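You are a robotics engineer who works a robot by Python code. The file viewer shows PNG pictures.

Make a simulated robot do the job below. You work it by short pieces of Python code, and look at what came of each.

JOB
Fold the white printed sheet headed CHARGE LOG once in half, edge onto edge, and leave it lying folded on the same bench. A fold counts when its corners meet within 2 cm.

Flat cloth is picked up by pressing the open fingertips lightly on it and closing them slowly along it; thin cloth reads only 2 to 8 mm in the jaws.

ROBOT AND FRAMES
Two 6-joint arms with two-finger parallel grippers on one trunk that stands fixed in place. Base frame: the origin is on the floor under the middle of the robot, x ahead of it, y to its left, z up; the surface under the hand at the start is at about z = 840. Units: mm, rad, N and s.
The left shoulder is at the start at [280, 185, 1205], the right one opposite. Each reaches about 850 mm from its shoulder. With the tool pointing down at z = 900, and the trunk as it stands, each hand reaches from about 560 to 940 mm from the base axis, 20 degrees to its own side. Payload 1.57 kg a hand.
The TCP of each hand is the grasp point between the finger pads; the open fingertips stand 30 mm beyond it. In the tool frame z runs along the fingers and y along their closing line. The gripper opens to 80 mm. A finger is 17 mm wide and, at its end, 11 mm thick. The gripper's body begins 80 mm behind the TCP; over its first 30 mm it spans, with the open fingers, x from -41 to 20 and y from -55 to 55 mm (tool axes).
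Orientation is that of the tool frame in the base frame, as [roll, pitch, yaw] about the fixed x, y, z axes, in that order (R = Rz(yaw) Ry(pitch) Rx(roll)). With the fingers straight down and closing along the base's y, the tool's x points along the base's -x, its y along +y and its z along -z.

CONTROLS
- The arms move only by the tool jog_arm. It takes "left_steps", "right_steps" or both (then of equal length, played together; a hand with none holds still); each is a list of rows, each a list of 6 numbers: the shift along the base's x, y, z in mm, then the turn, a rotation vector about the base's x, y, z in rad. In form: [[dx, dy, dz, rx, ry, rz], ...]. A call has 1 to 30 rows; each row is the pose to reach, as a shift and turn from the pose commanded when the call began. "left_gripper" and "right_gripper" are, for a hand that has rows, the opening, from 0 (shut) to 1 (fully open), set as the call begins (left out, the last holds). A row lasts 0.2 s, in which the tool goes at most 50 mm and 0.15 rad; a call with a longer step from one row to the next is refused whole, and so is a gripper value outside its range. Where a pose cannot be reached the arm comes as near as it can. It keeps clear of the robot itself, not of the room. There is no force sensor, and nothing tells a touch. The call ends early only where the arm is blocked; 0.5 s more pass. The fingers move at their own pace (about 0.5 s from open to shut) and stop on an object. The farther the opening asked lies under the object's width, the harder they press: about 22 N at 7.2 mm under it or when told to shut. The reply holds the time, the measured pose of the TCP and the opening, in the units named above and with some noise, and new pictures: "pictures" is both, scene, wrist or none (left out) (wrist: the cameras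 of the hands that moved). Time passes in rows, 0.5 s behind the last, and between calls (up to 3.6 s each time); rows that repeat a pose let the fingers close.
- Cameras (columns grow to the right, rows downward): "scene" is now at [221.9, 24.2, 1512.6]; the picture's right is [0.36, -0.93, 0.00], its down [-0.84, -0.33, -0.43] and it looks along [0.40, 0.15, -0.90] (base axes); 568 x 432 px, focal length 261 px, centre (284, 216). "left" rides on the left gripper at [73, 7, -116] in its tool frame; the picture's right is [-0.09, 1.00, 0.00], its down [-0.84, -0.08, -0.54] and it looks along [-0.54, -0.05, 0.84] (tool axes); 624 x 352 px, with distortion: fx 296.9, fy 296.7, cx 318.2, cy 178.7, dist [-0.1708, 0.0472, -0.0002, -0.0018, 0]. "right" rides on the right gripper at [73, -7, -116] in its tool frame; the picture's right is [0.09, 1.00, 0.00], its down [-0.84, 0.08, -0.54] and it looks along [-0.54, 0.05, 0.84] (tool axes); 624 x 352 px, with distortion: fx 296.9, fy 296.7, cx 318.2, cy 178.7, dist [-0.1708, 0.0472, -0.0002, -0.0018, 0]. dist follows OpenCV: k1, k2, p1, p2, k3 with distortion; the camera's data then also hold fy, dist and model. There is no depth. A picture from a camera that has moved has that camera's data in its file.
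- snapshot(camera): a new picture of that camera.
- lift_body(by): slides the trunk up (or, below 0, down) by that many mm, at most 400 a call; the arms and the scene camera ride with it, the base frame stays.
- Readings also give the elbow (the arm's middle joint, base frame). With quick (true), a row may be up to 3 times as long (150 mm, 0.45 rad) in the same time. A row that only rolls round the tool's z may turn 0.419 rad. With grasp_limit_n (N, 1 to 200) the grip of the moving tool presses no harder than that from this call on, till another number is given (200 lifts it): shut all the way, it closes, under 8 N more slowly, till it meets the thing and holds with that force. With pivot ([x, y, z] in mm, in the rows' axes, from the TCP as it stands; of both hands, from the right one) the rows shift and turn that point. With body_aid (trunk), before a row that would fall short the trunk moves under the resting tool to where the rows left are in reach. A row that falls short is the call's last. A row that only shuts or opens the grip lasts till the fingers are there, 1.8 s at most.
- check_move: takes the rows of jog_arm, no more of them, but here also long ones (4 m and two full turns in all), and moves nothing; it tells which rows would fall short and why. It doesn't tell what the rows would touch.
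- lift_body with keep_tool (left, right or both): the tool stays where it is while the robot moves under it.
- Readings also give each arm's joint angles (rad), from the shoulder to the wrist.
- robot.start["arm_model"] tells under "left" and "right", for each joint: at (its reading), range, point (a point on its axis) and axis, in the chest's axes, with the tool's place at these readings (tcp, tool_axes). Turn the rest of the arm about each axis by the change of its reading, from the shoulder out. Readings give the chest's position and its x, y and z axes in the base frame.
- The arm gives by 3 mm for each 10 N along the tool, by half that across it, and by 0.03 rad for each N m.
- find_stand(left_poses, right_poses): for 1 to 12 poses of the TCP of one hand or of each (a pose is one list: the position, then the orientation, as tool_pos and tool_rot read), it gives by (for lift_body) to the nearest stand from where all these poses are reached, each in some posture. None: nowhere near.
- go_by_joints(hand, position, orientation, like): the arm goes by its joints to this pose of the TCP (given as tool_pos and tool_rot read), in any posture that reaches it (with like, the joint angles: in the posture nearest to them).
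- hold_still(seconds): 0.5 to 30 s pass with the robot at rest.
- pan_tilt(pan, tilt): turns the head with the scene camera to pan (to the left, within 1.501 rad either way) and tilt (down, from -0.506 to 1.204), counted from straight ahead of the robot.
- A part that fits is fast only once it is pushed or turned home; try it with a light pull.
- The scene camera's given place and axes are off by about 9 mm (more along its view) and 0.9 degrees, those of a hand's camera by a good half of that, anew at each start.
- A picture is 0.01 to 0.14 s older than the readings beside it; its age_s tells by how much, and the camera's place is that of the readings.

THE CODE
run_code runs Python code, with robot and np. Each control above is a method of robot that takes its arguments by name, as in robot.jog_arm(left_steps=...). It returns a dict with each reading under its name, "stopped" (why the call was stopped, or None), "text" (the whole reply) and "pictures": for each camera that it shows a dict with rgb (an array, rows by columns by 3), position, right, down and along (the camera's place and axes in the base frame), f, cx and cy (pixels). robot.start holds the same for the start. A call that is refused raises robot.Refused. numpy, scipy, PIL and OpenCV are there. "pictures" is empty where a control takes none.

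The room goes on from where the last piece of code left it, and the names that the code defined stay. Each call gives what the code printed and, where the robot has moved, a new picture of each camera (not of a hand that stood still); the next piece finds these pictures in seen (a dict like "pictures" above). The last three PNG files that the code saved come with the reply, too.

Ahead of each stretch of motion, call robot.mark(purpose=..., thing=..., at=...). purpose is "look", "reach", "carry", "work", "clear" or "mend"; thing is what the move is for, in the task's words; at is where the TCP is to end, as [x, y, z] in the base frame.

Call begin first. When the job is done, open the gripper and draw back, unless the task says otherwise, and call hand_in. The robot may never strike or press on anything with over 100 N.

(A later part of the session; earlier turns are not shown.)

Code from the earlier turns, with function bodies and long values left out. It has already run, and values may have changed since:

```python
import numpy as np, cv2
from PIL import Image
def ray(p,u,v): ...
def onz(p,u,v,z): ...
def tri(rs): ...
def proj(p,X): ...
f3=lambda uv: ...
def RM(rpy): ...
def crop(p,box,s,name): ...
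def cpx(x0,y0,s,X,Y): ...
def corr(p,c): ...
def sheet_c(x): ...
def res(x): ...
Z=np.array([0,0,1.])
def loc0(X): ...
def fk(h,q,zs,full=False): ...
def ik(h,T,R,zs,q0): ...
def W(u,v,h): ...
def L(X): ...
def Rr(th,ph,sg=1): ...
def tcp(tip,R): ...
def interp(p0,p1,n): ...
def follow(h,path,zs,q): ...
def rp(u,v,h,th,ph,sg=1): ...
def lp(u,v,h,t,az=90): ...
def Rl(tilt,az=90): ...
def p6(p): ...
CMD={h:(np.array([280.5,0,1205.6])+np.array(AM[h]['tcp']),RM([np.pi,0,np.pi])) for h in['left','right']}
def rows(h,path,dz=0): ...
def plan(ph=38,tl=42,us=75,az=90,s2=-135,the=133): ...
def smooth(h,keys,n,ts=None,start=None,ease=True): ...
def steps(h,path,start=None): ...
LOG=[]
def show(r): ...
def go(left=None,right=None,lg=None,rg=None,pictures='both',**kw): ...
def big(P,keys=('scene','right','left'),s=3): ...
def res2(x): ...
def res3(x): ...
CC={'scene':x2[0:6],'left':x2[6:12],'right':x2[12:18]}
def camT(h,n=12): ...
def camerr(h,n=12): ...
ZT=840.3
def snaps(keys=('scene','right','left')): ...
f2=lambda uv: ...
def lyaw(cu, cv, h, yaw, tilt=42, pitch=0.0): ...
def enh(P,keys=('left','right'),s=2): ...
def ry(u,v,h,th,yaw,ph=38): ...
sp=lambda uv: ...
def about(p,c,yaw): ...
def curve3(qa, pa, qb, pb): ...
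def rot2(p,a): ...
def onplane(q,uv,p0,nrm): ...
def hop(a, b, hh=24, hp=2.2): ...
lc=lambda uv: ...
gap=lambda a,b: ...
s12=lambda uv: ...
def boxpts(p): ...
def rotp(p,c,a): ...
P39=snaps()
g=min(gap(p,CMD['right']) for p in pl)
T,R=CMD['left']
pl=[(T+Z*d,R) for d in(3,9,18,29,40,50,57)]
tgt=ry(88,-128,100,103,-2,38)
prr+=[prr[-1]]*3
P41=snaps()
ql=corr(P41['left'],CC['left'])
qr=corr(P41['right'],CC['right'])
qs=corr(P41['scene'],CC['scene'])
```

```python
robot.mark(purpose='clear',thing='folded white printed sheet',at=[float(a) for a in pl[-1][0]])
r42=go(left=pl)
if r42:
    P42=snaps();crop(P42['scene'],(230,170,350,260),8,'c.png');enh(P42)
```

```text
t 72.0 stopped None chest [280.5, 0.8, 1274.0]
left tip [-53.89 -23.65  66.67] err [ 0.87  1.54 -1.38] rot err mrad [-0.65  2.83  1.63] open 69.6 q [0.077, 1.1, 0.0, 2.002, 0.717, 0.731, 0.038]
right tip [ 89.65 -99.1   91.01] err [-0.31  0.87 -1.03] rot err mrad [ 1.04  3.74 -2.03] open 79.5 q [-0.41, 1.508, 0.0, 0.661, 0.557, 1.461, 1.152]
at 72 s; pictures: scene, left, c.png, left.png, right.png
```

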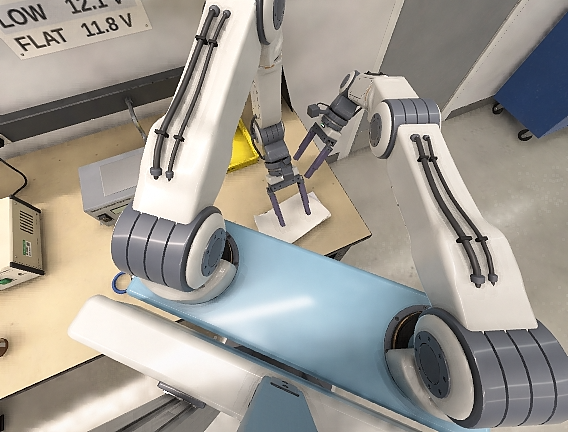

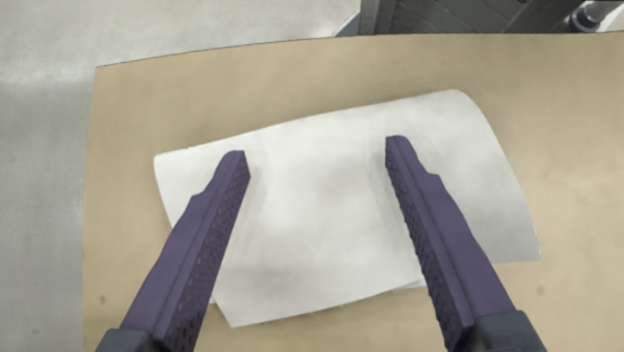

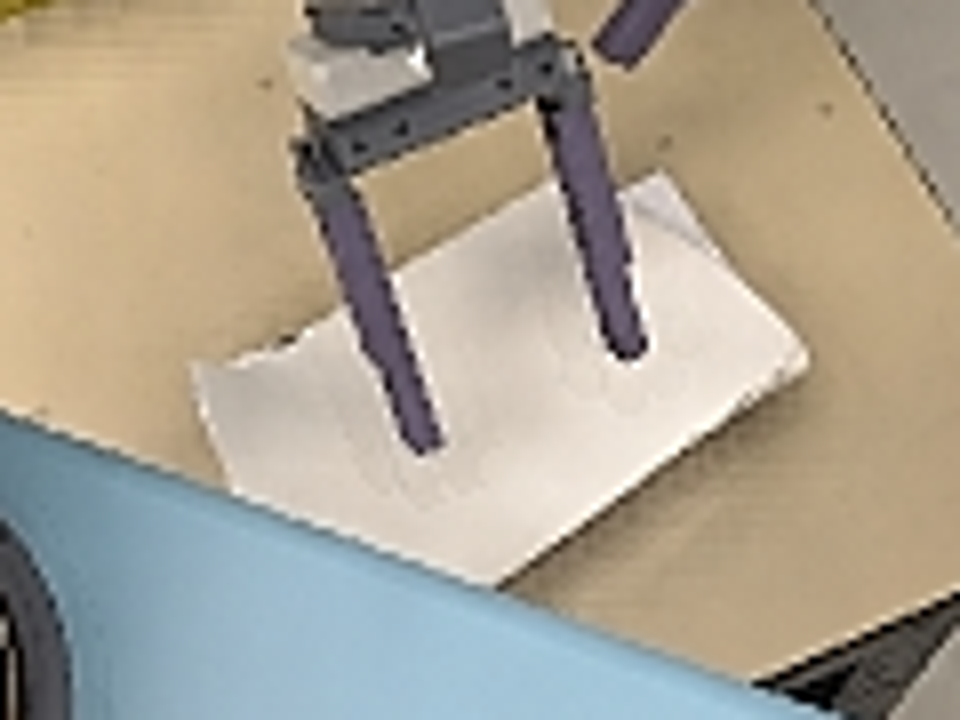

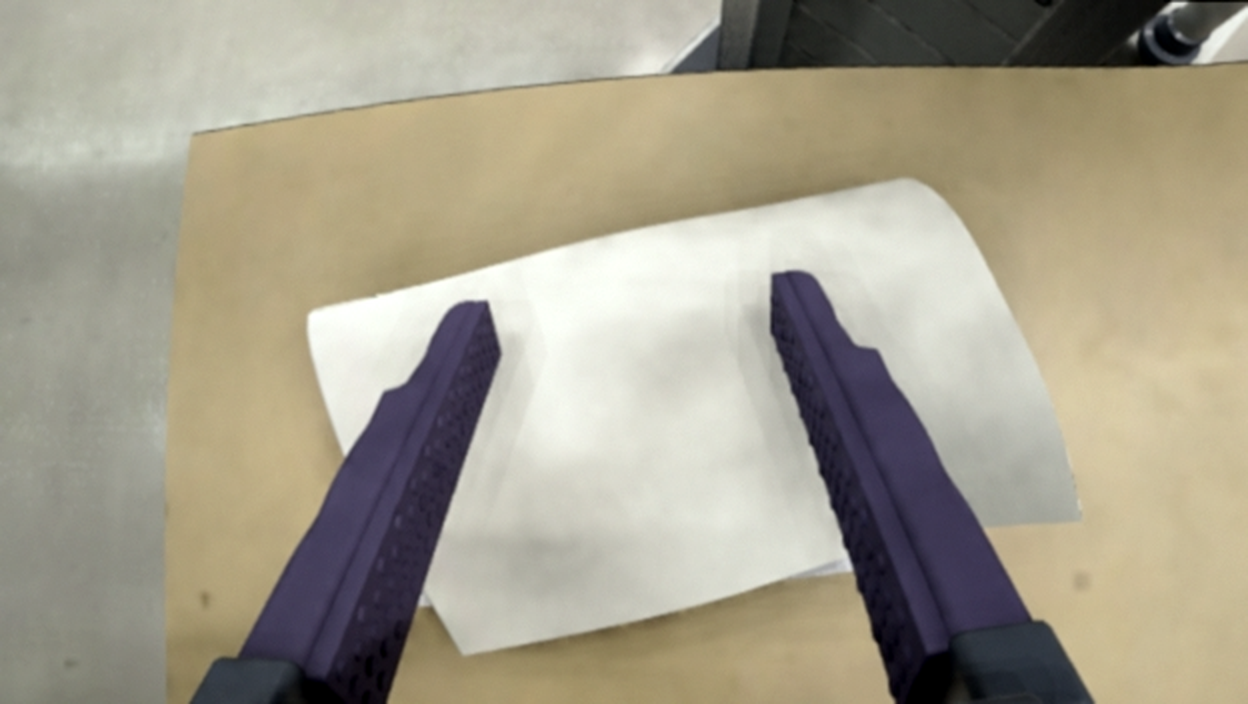

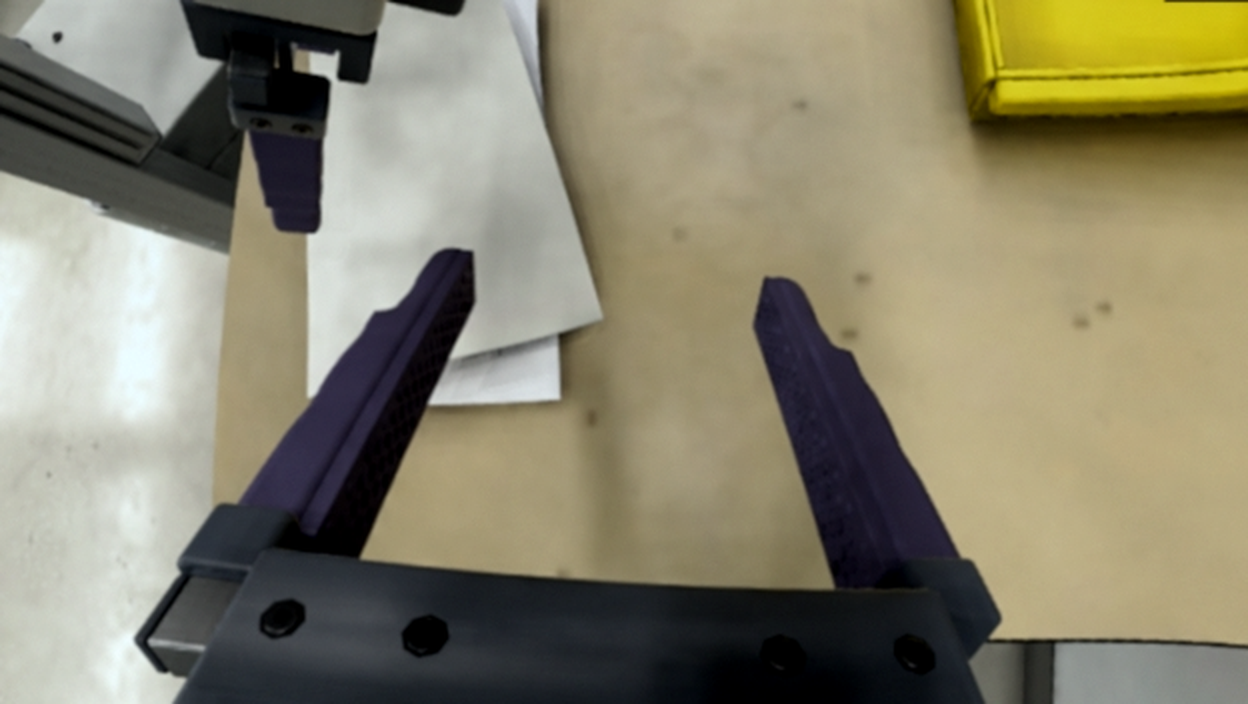

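```python
P43=snaps()
ql=corr(P43['left'],CC['left']);qr=corr(P43['right'],CC['right']);qs=corr(P43['scene'],CC['scene'])
for n,a_,b_ in [('C',(465,655),(603,319)),('foldR',(308,316),(308,398))]:
    X,e=tri([ray(ql,*f2(a_)),ray(qr,*f2(b_))]);print(n,L(X),e)
print('B',L(onz(qr,*f2((560,400)),ZT+2)))
for n,a_,b_ in [('foldR',(308,316),(810,365)),('D',(1081,520),(203,372))]:
    X,e=tri([ray(ql,*f2(a_)),ray(qs,*sp(b_))]);print(n,L(X),e)
print('A',[L(onz(qs,*sp((190,360)),ZT+h)) for h in(0,10,20)])
for X,e in curve3(ql,[f2(p) for p in[(312,311),(400,289),(520,259),(640,228),(770,203),(905,178)]],qr,[f2(p) for p in[(308,400),(307,300),(307,200),(310,60),(315,-20)]]): print('fold silhouette',X,e)
crop(P43['scene'],(235,185,335,255),12,'c.png');enh(P43,('left',),3);crop(P43['right'],(110,0,330,230),6,'a.png')
```

```text
C [ 58.9  -93.36   0.93] [0.6, 0.6]
foldR [ -62.3  -134.86   39.72] [0.1, 0.1]
B [  40.87 -130.18    2.  ]
foldR [ -65.64 -140.75   27.63] [2.3, 2.3]
D [-4.01 81.28 78.93] [3.8, 3.8]
A [array([36.08, 77.59,  0.  ]), array([31.27, 78.25, 10.  ]), array([26.46, 78.91, 20.  ])]
fold silhouette [ -64.29 -134.69   37.71] 0.1
fold silhouette [ -71.53 -104.57   33.69] 0.1
fold silhouette [-81.36 -64.55  29.06] 0.1
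fold silhouette [-93.33 -25.13  22.05] 0.3
fold silhouette [-101.24   19.86   21.62] 0.1
fold silhouette [-111.31   69.53   19.26] 0.1
at 72 s; pictures: c.png, left.png, a.png
```

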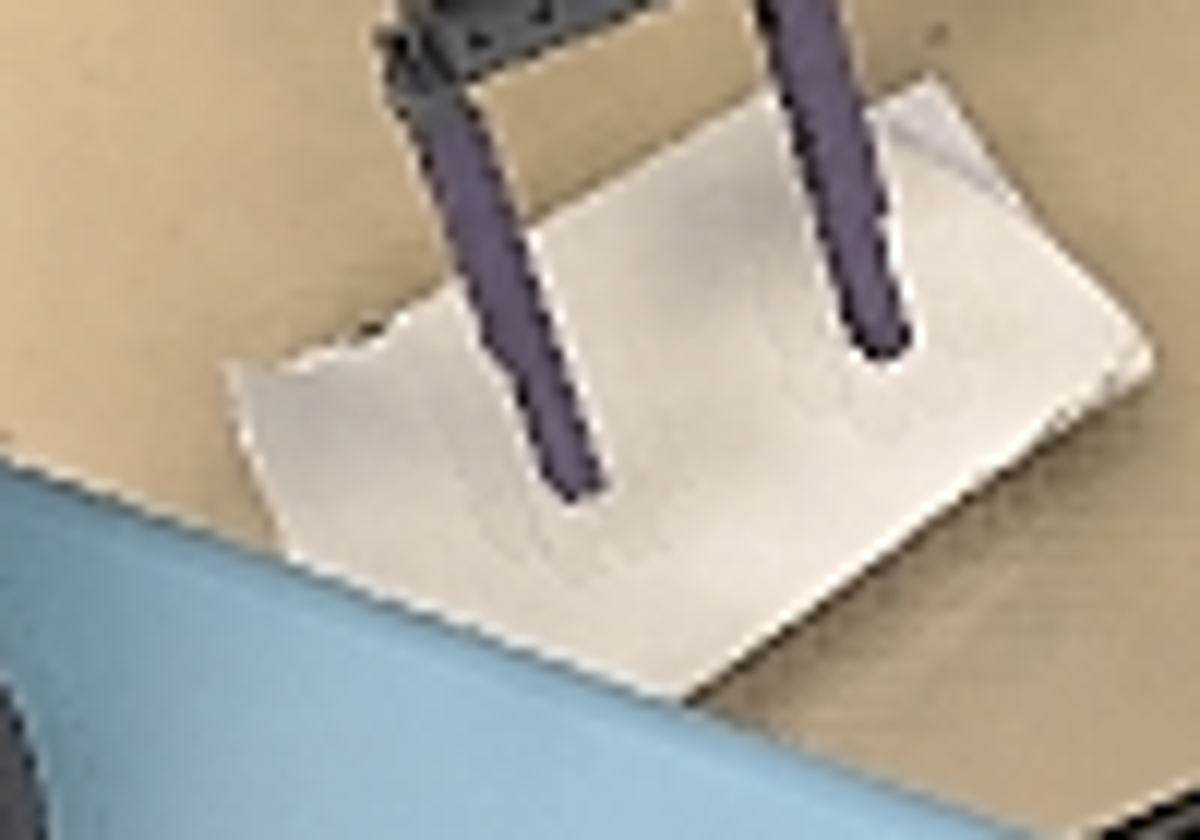

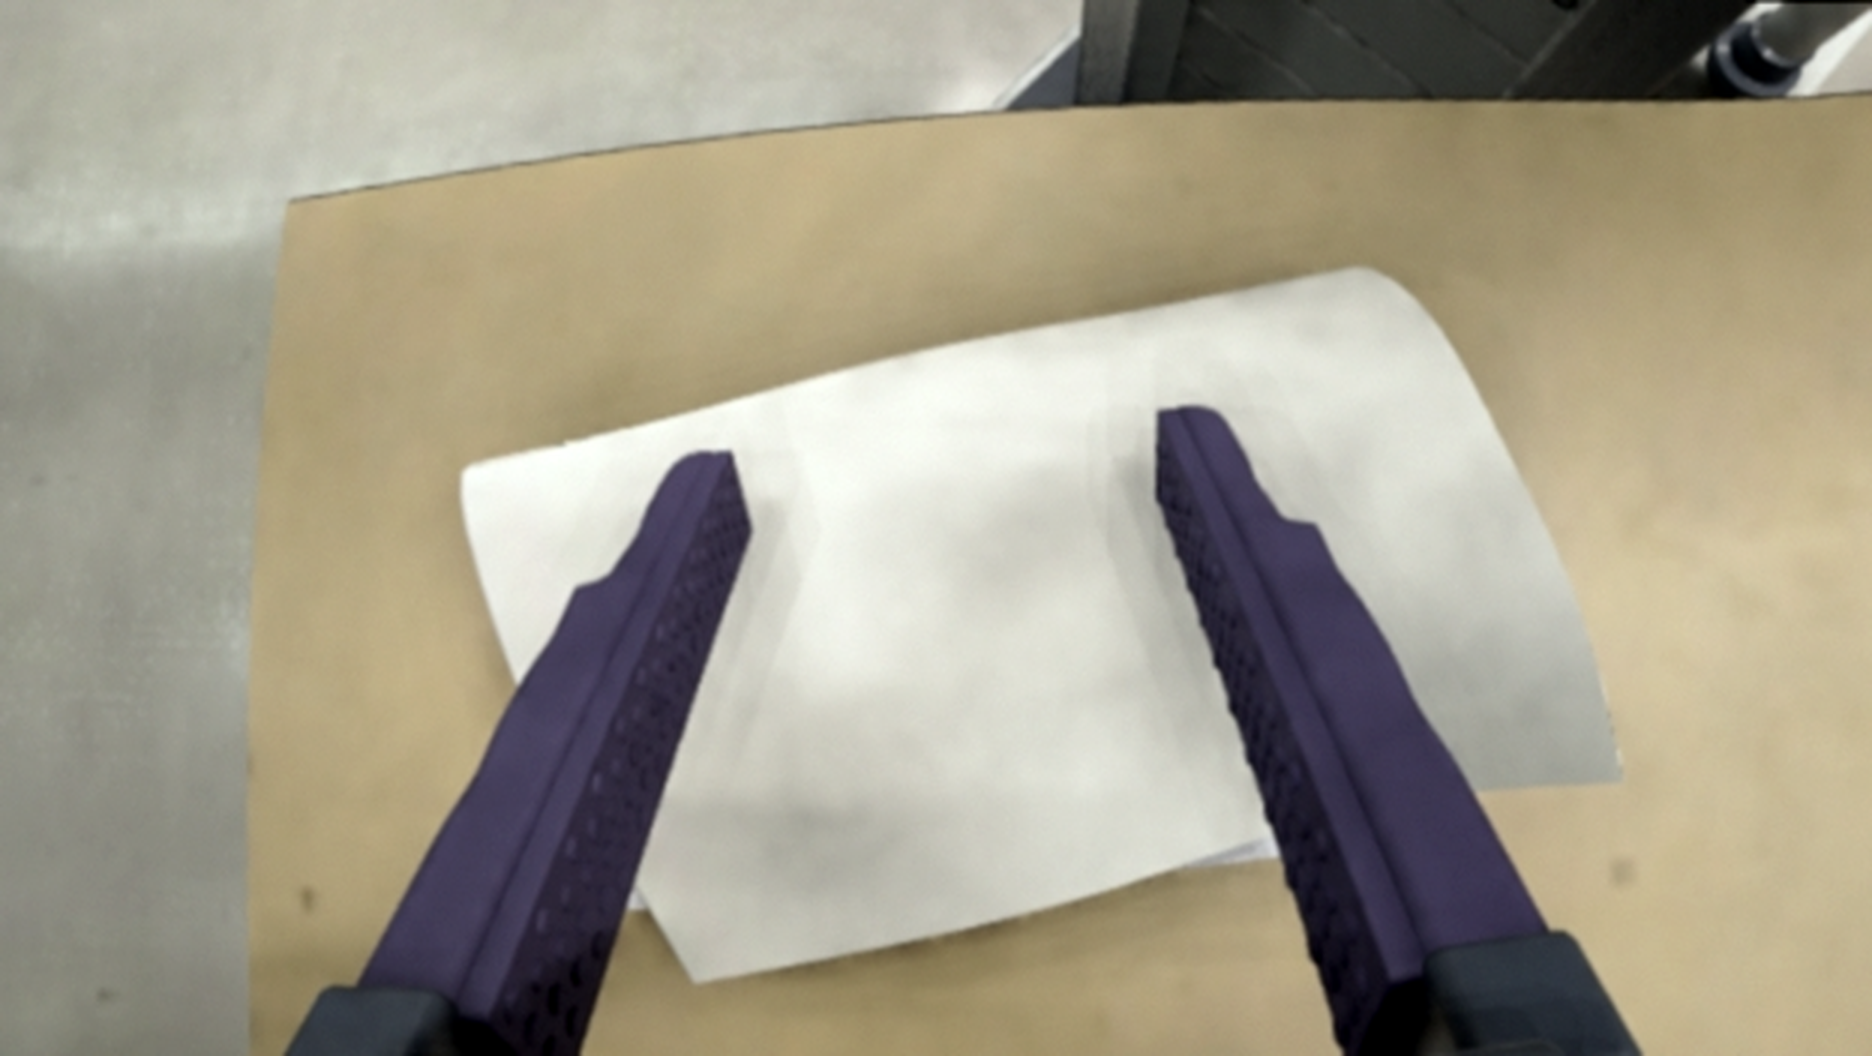

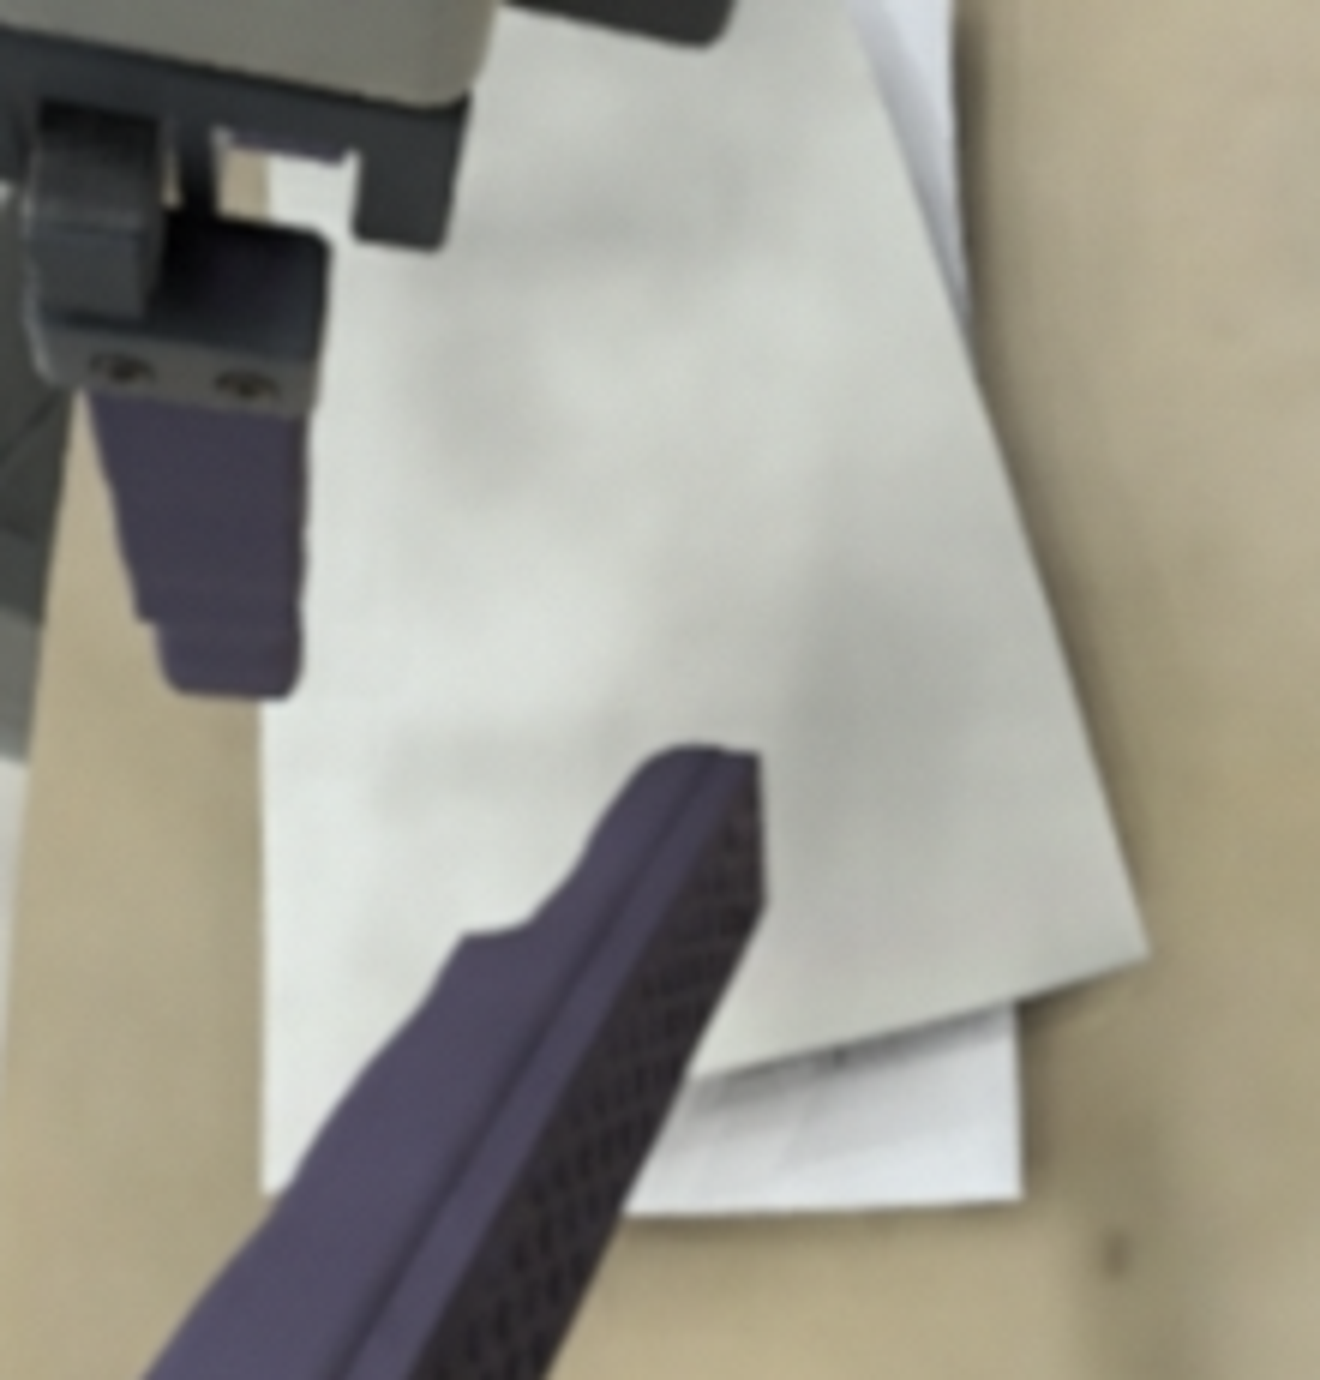

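```python
def avg(k,n=8):
    ps=[robot.snapshot(camera=k)['pictures'][k] for i in range(n)];p=dict(ps[0]);p['rgb']=np.mean([a['rgb'] for a in ps],0).round().astype(np.uint8);return p
PA={k:avg(k) for k in('scene','left','right')}
def cropc(p,box,s,name,lo=0,hi=255):
    a=np.clip((p['rgb'].astype(float)-lo)*255/(hi-lo),0,255).astype(np.uint8)
    im=Image.fromarray(a).crop(box);im.resize((im.width*s,im.height*s),Image.LANCZOS).save(name)
cropc(PA['left'],(135,115,275,215),10,'a.png',120,255)
cropc(PA['scene'],(285,185,345,245),20,'c.png',120,255)
cropc(PA['left'],(140,70,560,340),4,'b.png',150,250)
```

```text
at 72 s; pictures: a.png, c.png, b.png
```

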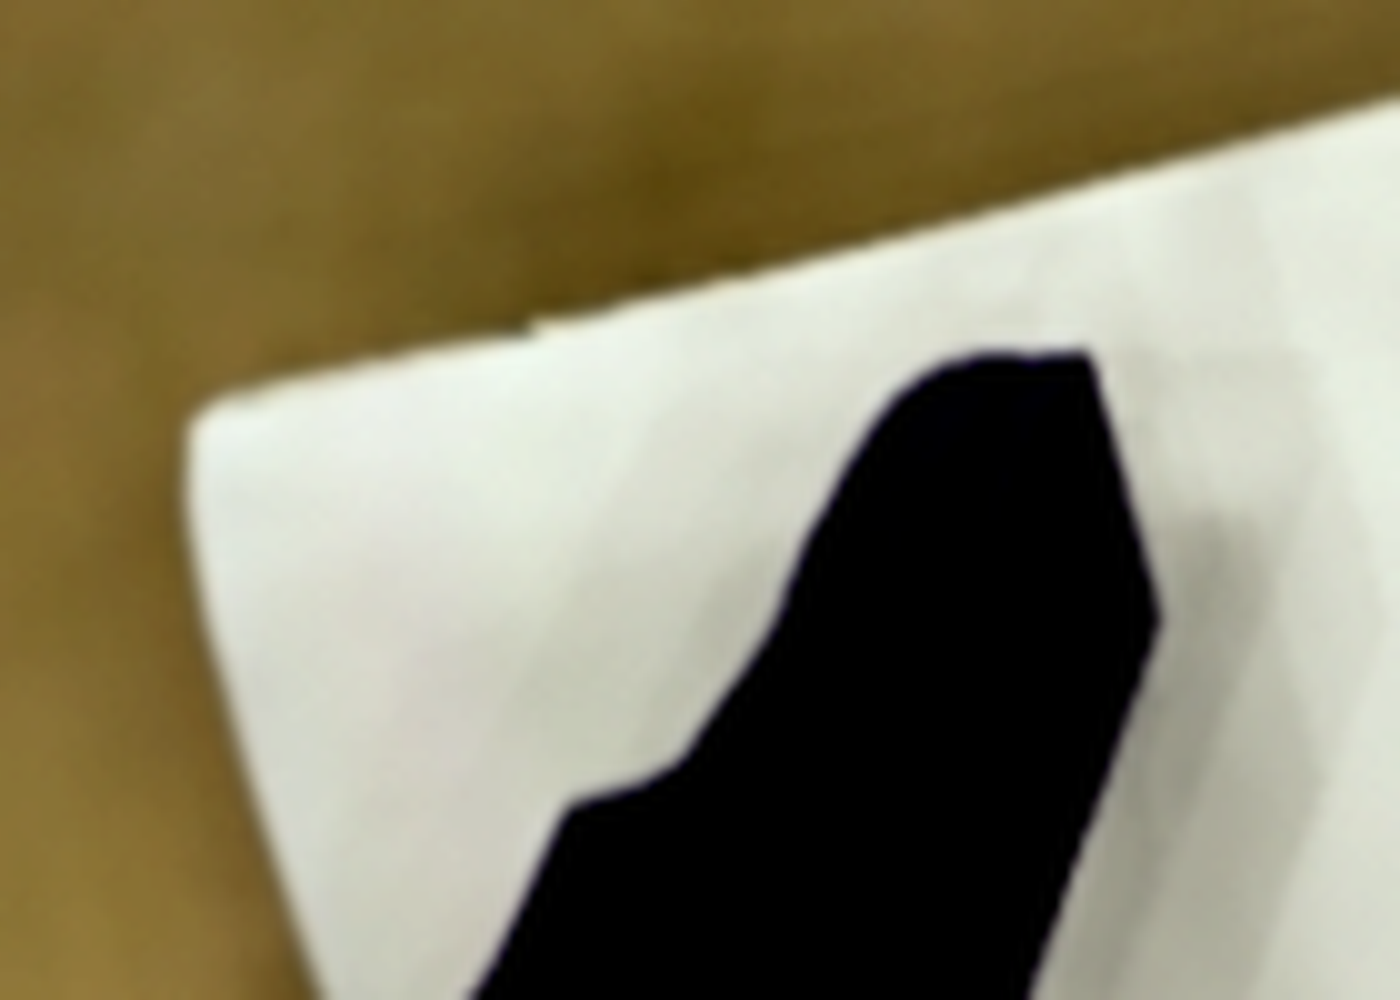

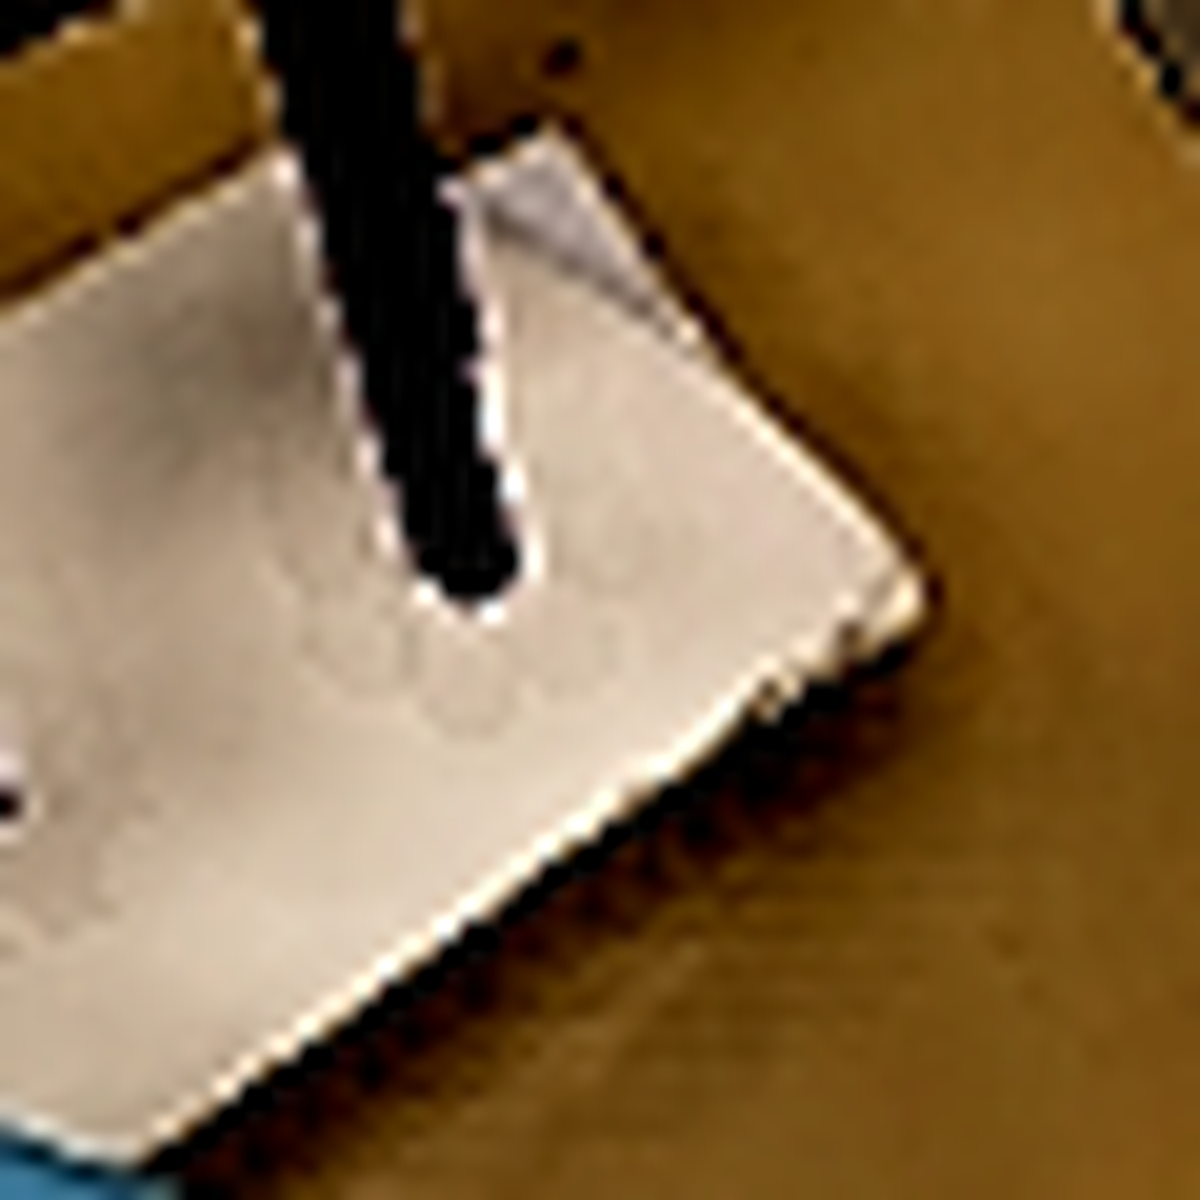

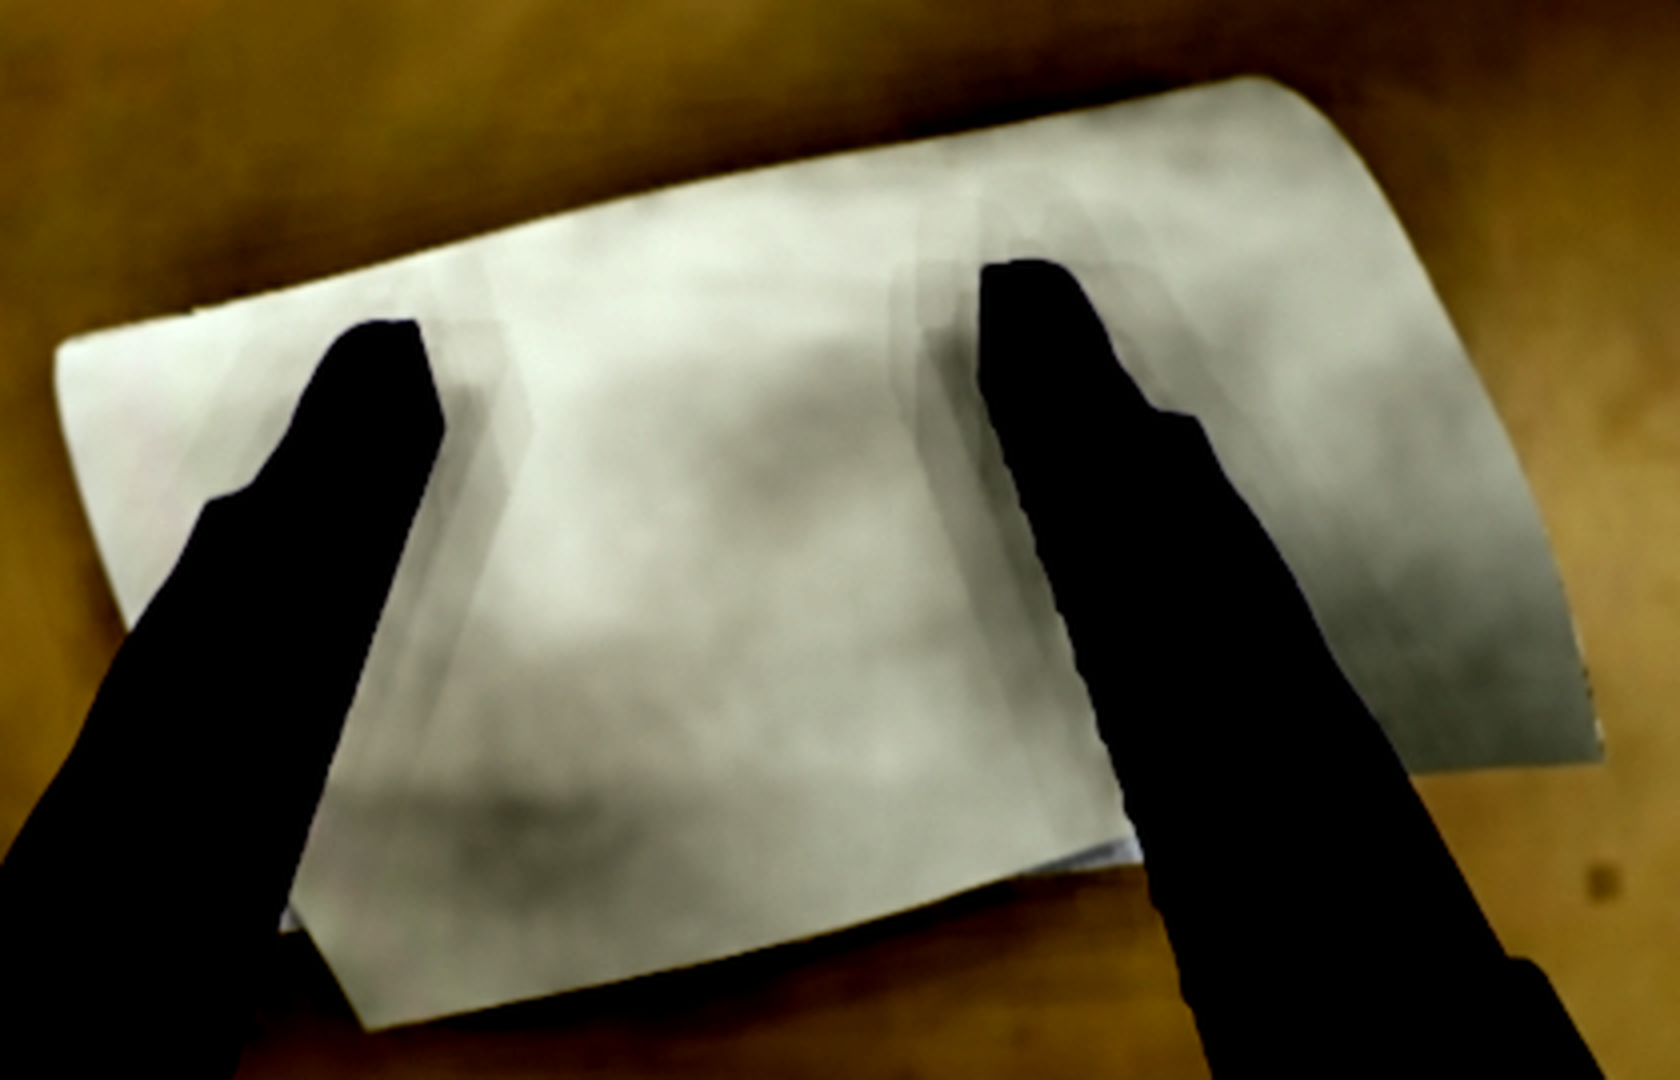

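```python
P={k:avg(k,6) for k in ('scene','left','right')}
enh(P)
cropc(P['scene'],(230,170,350,260),8,'scene.png',40,255)
```

```text
at 72 s; pictures: left.png, right.png, scene.png
```

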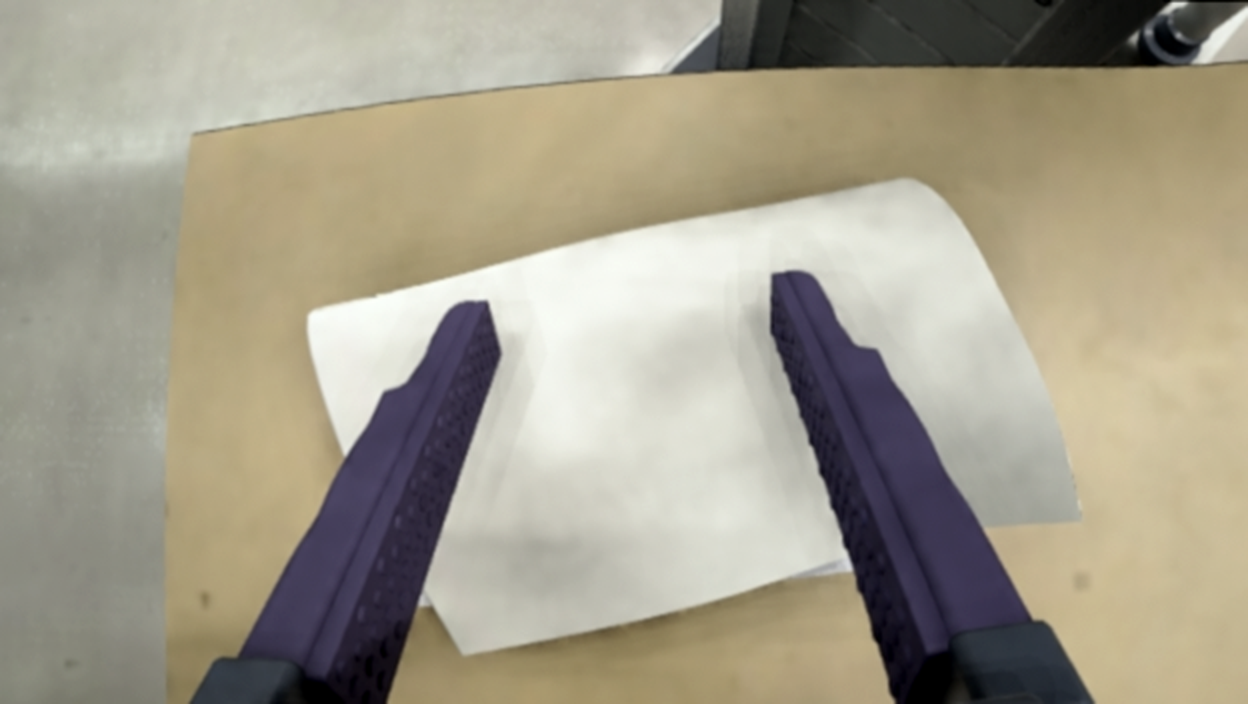

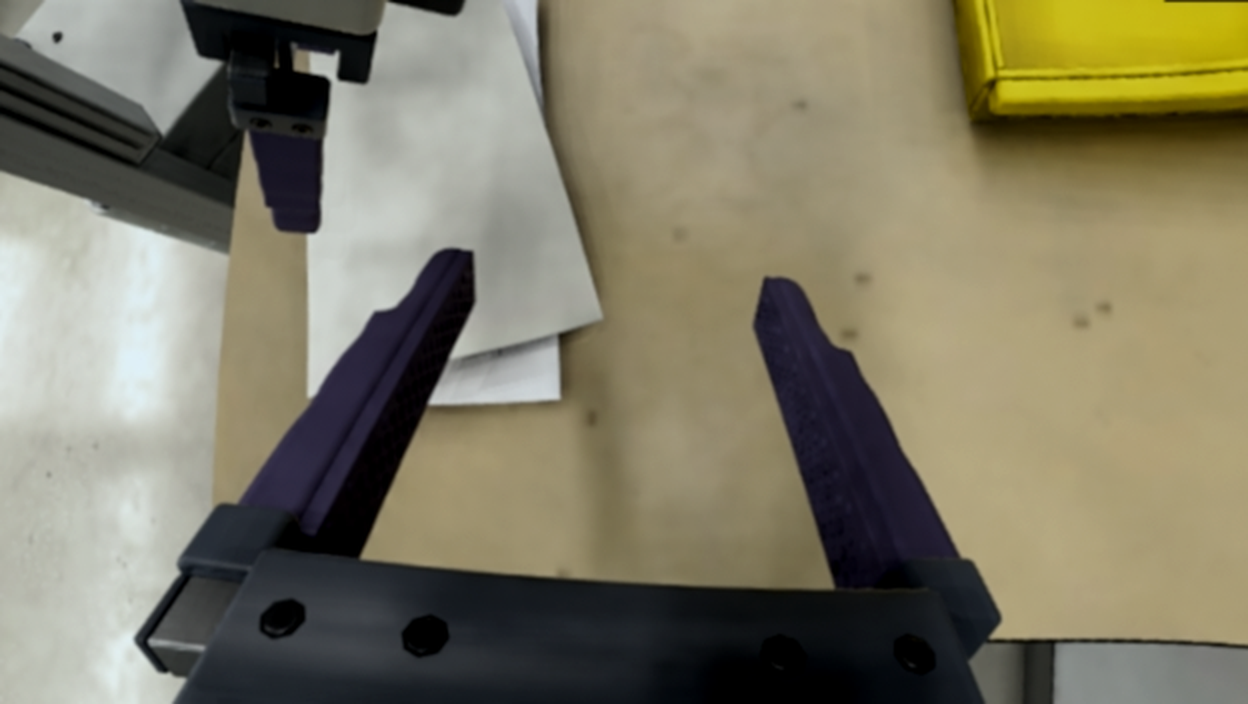

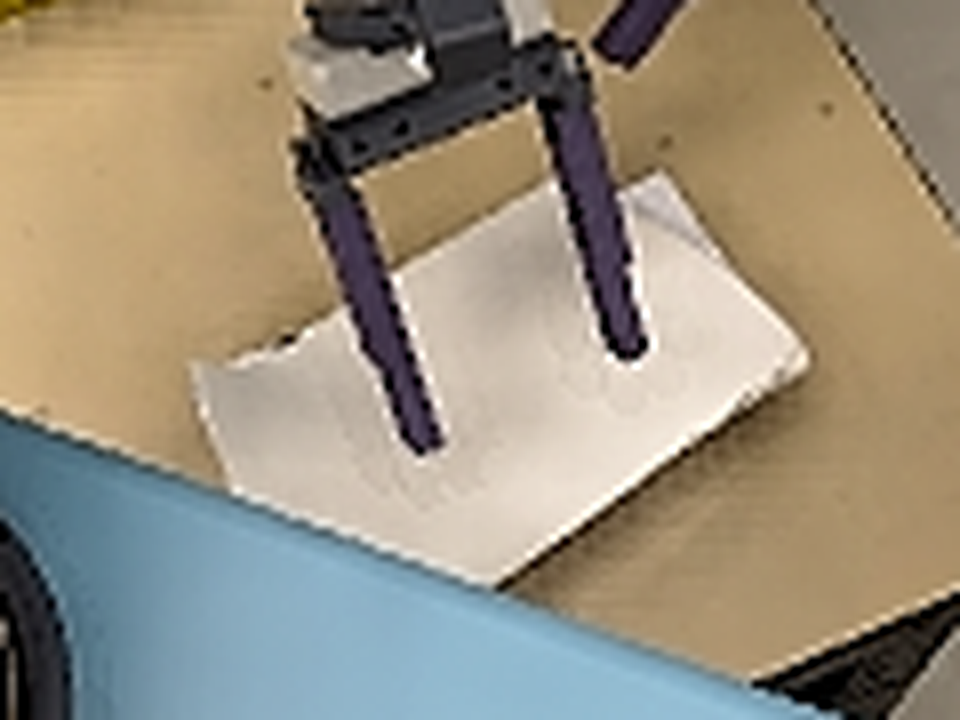

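```python
import time
from PIL import ImageDraw
def mont(items,name,cols=2,s=1):
    ims=[]
    for lab,a in items:
        im=Image.fromarray(a); 
        if s!=1: im=im.resize((int(im.width*s),int(im.height*s)),Image.LANCZOS)
        ImageDraw.Draw(im).text((5,5),lab,fill=(255,0,0)); ims.append(im)
    w,h=ims[0].size;n=len(ims);M=Image.new('RGB',(w*cols,h*((n+cols-1)//cols)))
    for i,im in enumerate(ims): M.paste(im,((i%cols)*w,(i//cols)*h))
    M.save(name)
mont([(str(i),LOG[i]['pictures']['left']['rgb']) for i in (6,9,10,11,12,13)],'m1.png')
mont([(str(i),LOG[i]['pictures']['left']['rgb']) for i in (14,15,16,17,18,21)],'m2.png')
mont([(str(i),LOG[i]['pictures']['left']['rgb']) for i in (22,23,24,25)]+[(str(i)+'R',LOG[i]['pictures']['right']['rgb']) for i in (20,22)],'m3.png')
```

```text
at 72 s; pictures: m1.png, m2.png, m3.png
```

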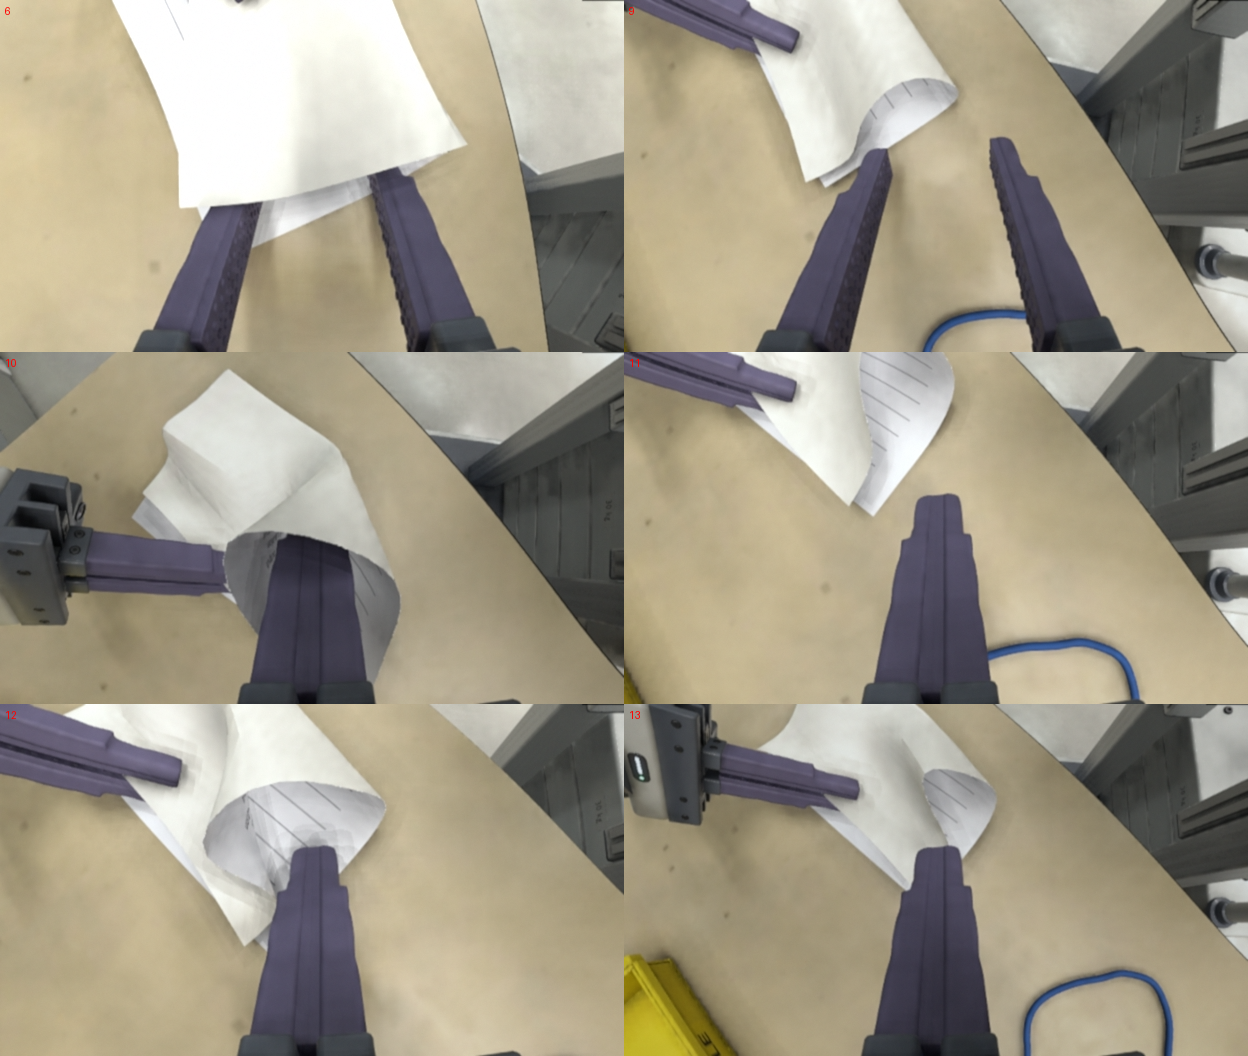

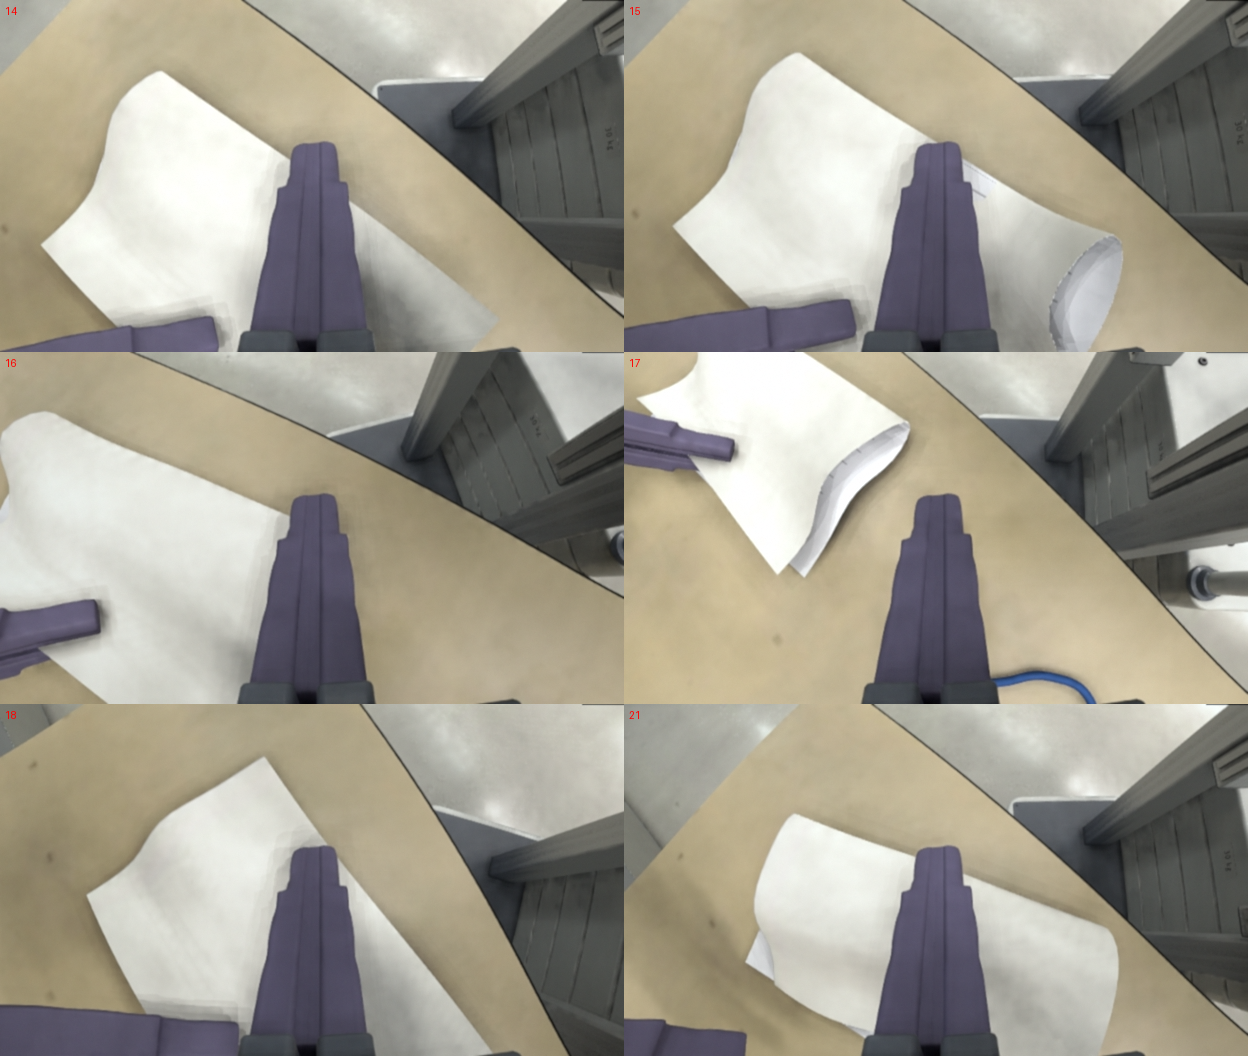

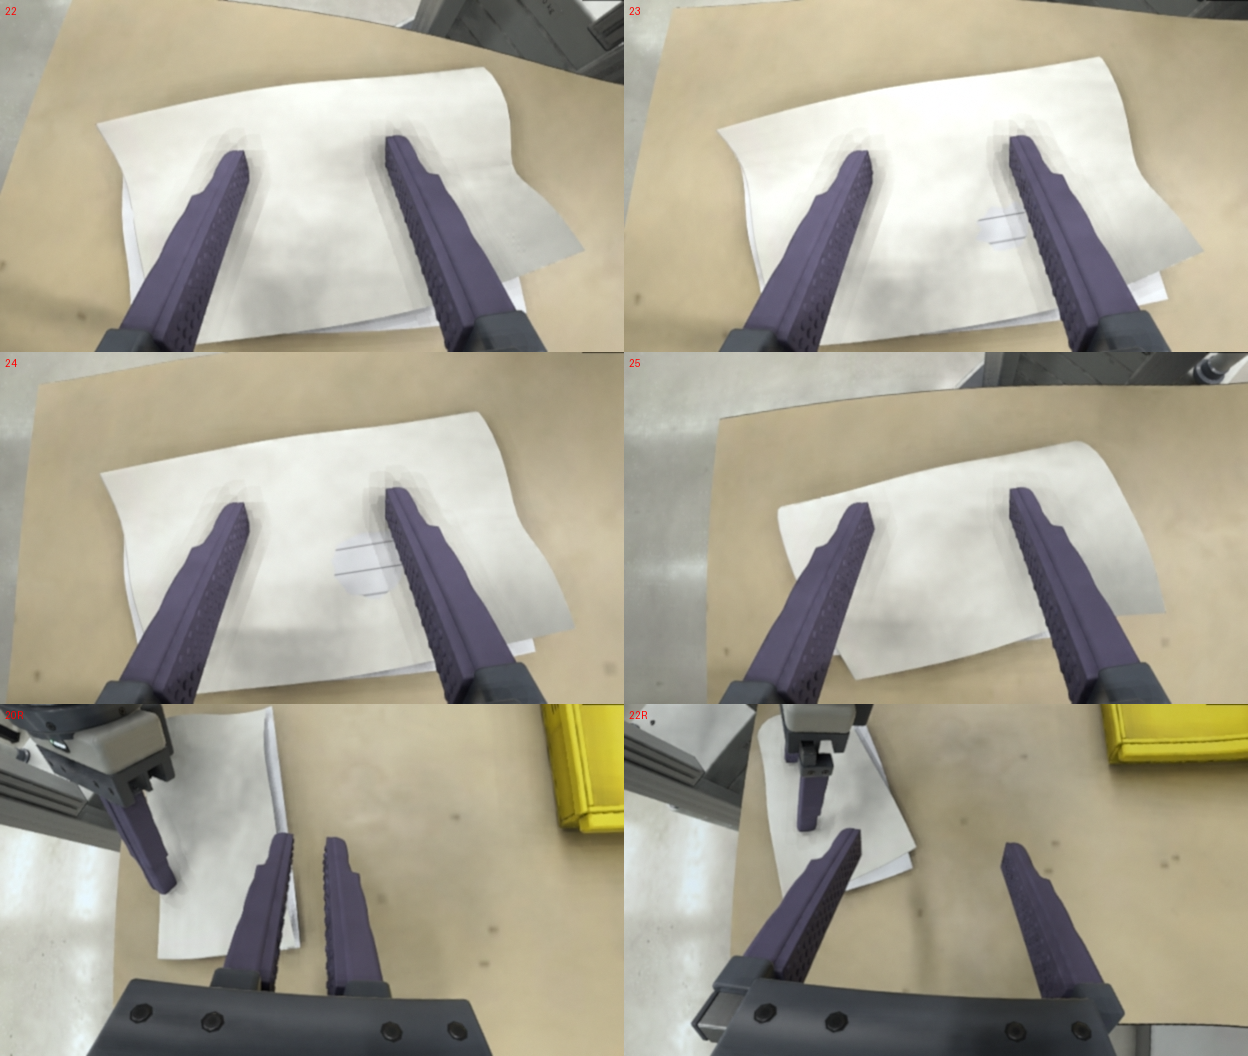

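```python
cropc(LOG[17]['pictures']['left'],(0,0,320,240),4,'m1.png',40,255)
cropc(LOG[9]['pictures']['left'],(80,0,400,240),4,'m2.png',40,255)
mont([(str(i),LOG[i]['pictures']['scene']['rgb'][160:270,220:360]) for i in (9,13,14,15,16,17,18,20,21,22,24,25)],'m3.png',cols=3,s=3)
for i in range(6,26):
    r=LOG[i];o=[]
    for h in('left','right'):
        T=np.array(r[h+'_tool_pos']);R=RM(r[h+'_tool_rot']);o.append(np.round(L(T+30*R[:,2])))
    print(i,r['time'],*o)
```

```text
6 20.9 [-59.  86.   6.] [-33.  13.  39.]
7 23.0 [-61.  86.   7.] [-33.  13.  39.]
8 24.7 [-61.  86.   7.] [-17.  14.  12.]
9 27.1 [-68. 145.  45.] [-15.  14.  12.]
10 30.0 [-68.   4.  54.] [-16.  13.  12.]
11 32.8 [-56. 147.  43.] [-16.  13.  12.]
12 35.9 [-47.  97.   7.] [-16.  12.  13.]
13 38.4 [-27. 115.  87.] [-15.  12.  12.]
14 42.6 [-121.  -14.   10.] [-15.  12.  13.]
15 45.9 [-106.  -13.    7.] [-15.  12.  13.]
16 49.9 [-128.   78.    7.] [-15.  12.  13.]
17 52.0 [-103.  153.   42.] [-15.  12.  13.]
18 56.1 [-96. -49.   6.] [-15.  12.  13.]
19 57.2 [-96. -49.   6.] [-17.  11.  20.]
20 60.6 [-97. -49.   6.] [ 54. -30.  60.]
21 63.5 [-102.  -31.   53.] [ 54. -30.  60.]
22 67.0 [-75. -21.  12.] [ 90. -99.  91.]
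23 68.8 [-61. -22.   9.] [ 90. -99.  91.]
24 70.1 [-55. -26.  11.] [ 90. -99.  91.]
25 72.0 [-54. -24.  67.] [ 90. -99.  91.]
at 72 s; pictures: m1.png, m2.png, m3.png
```

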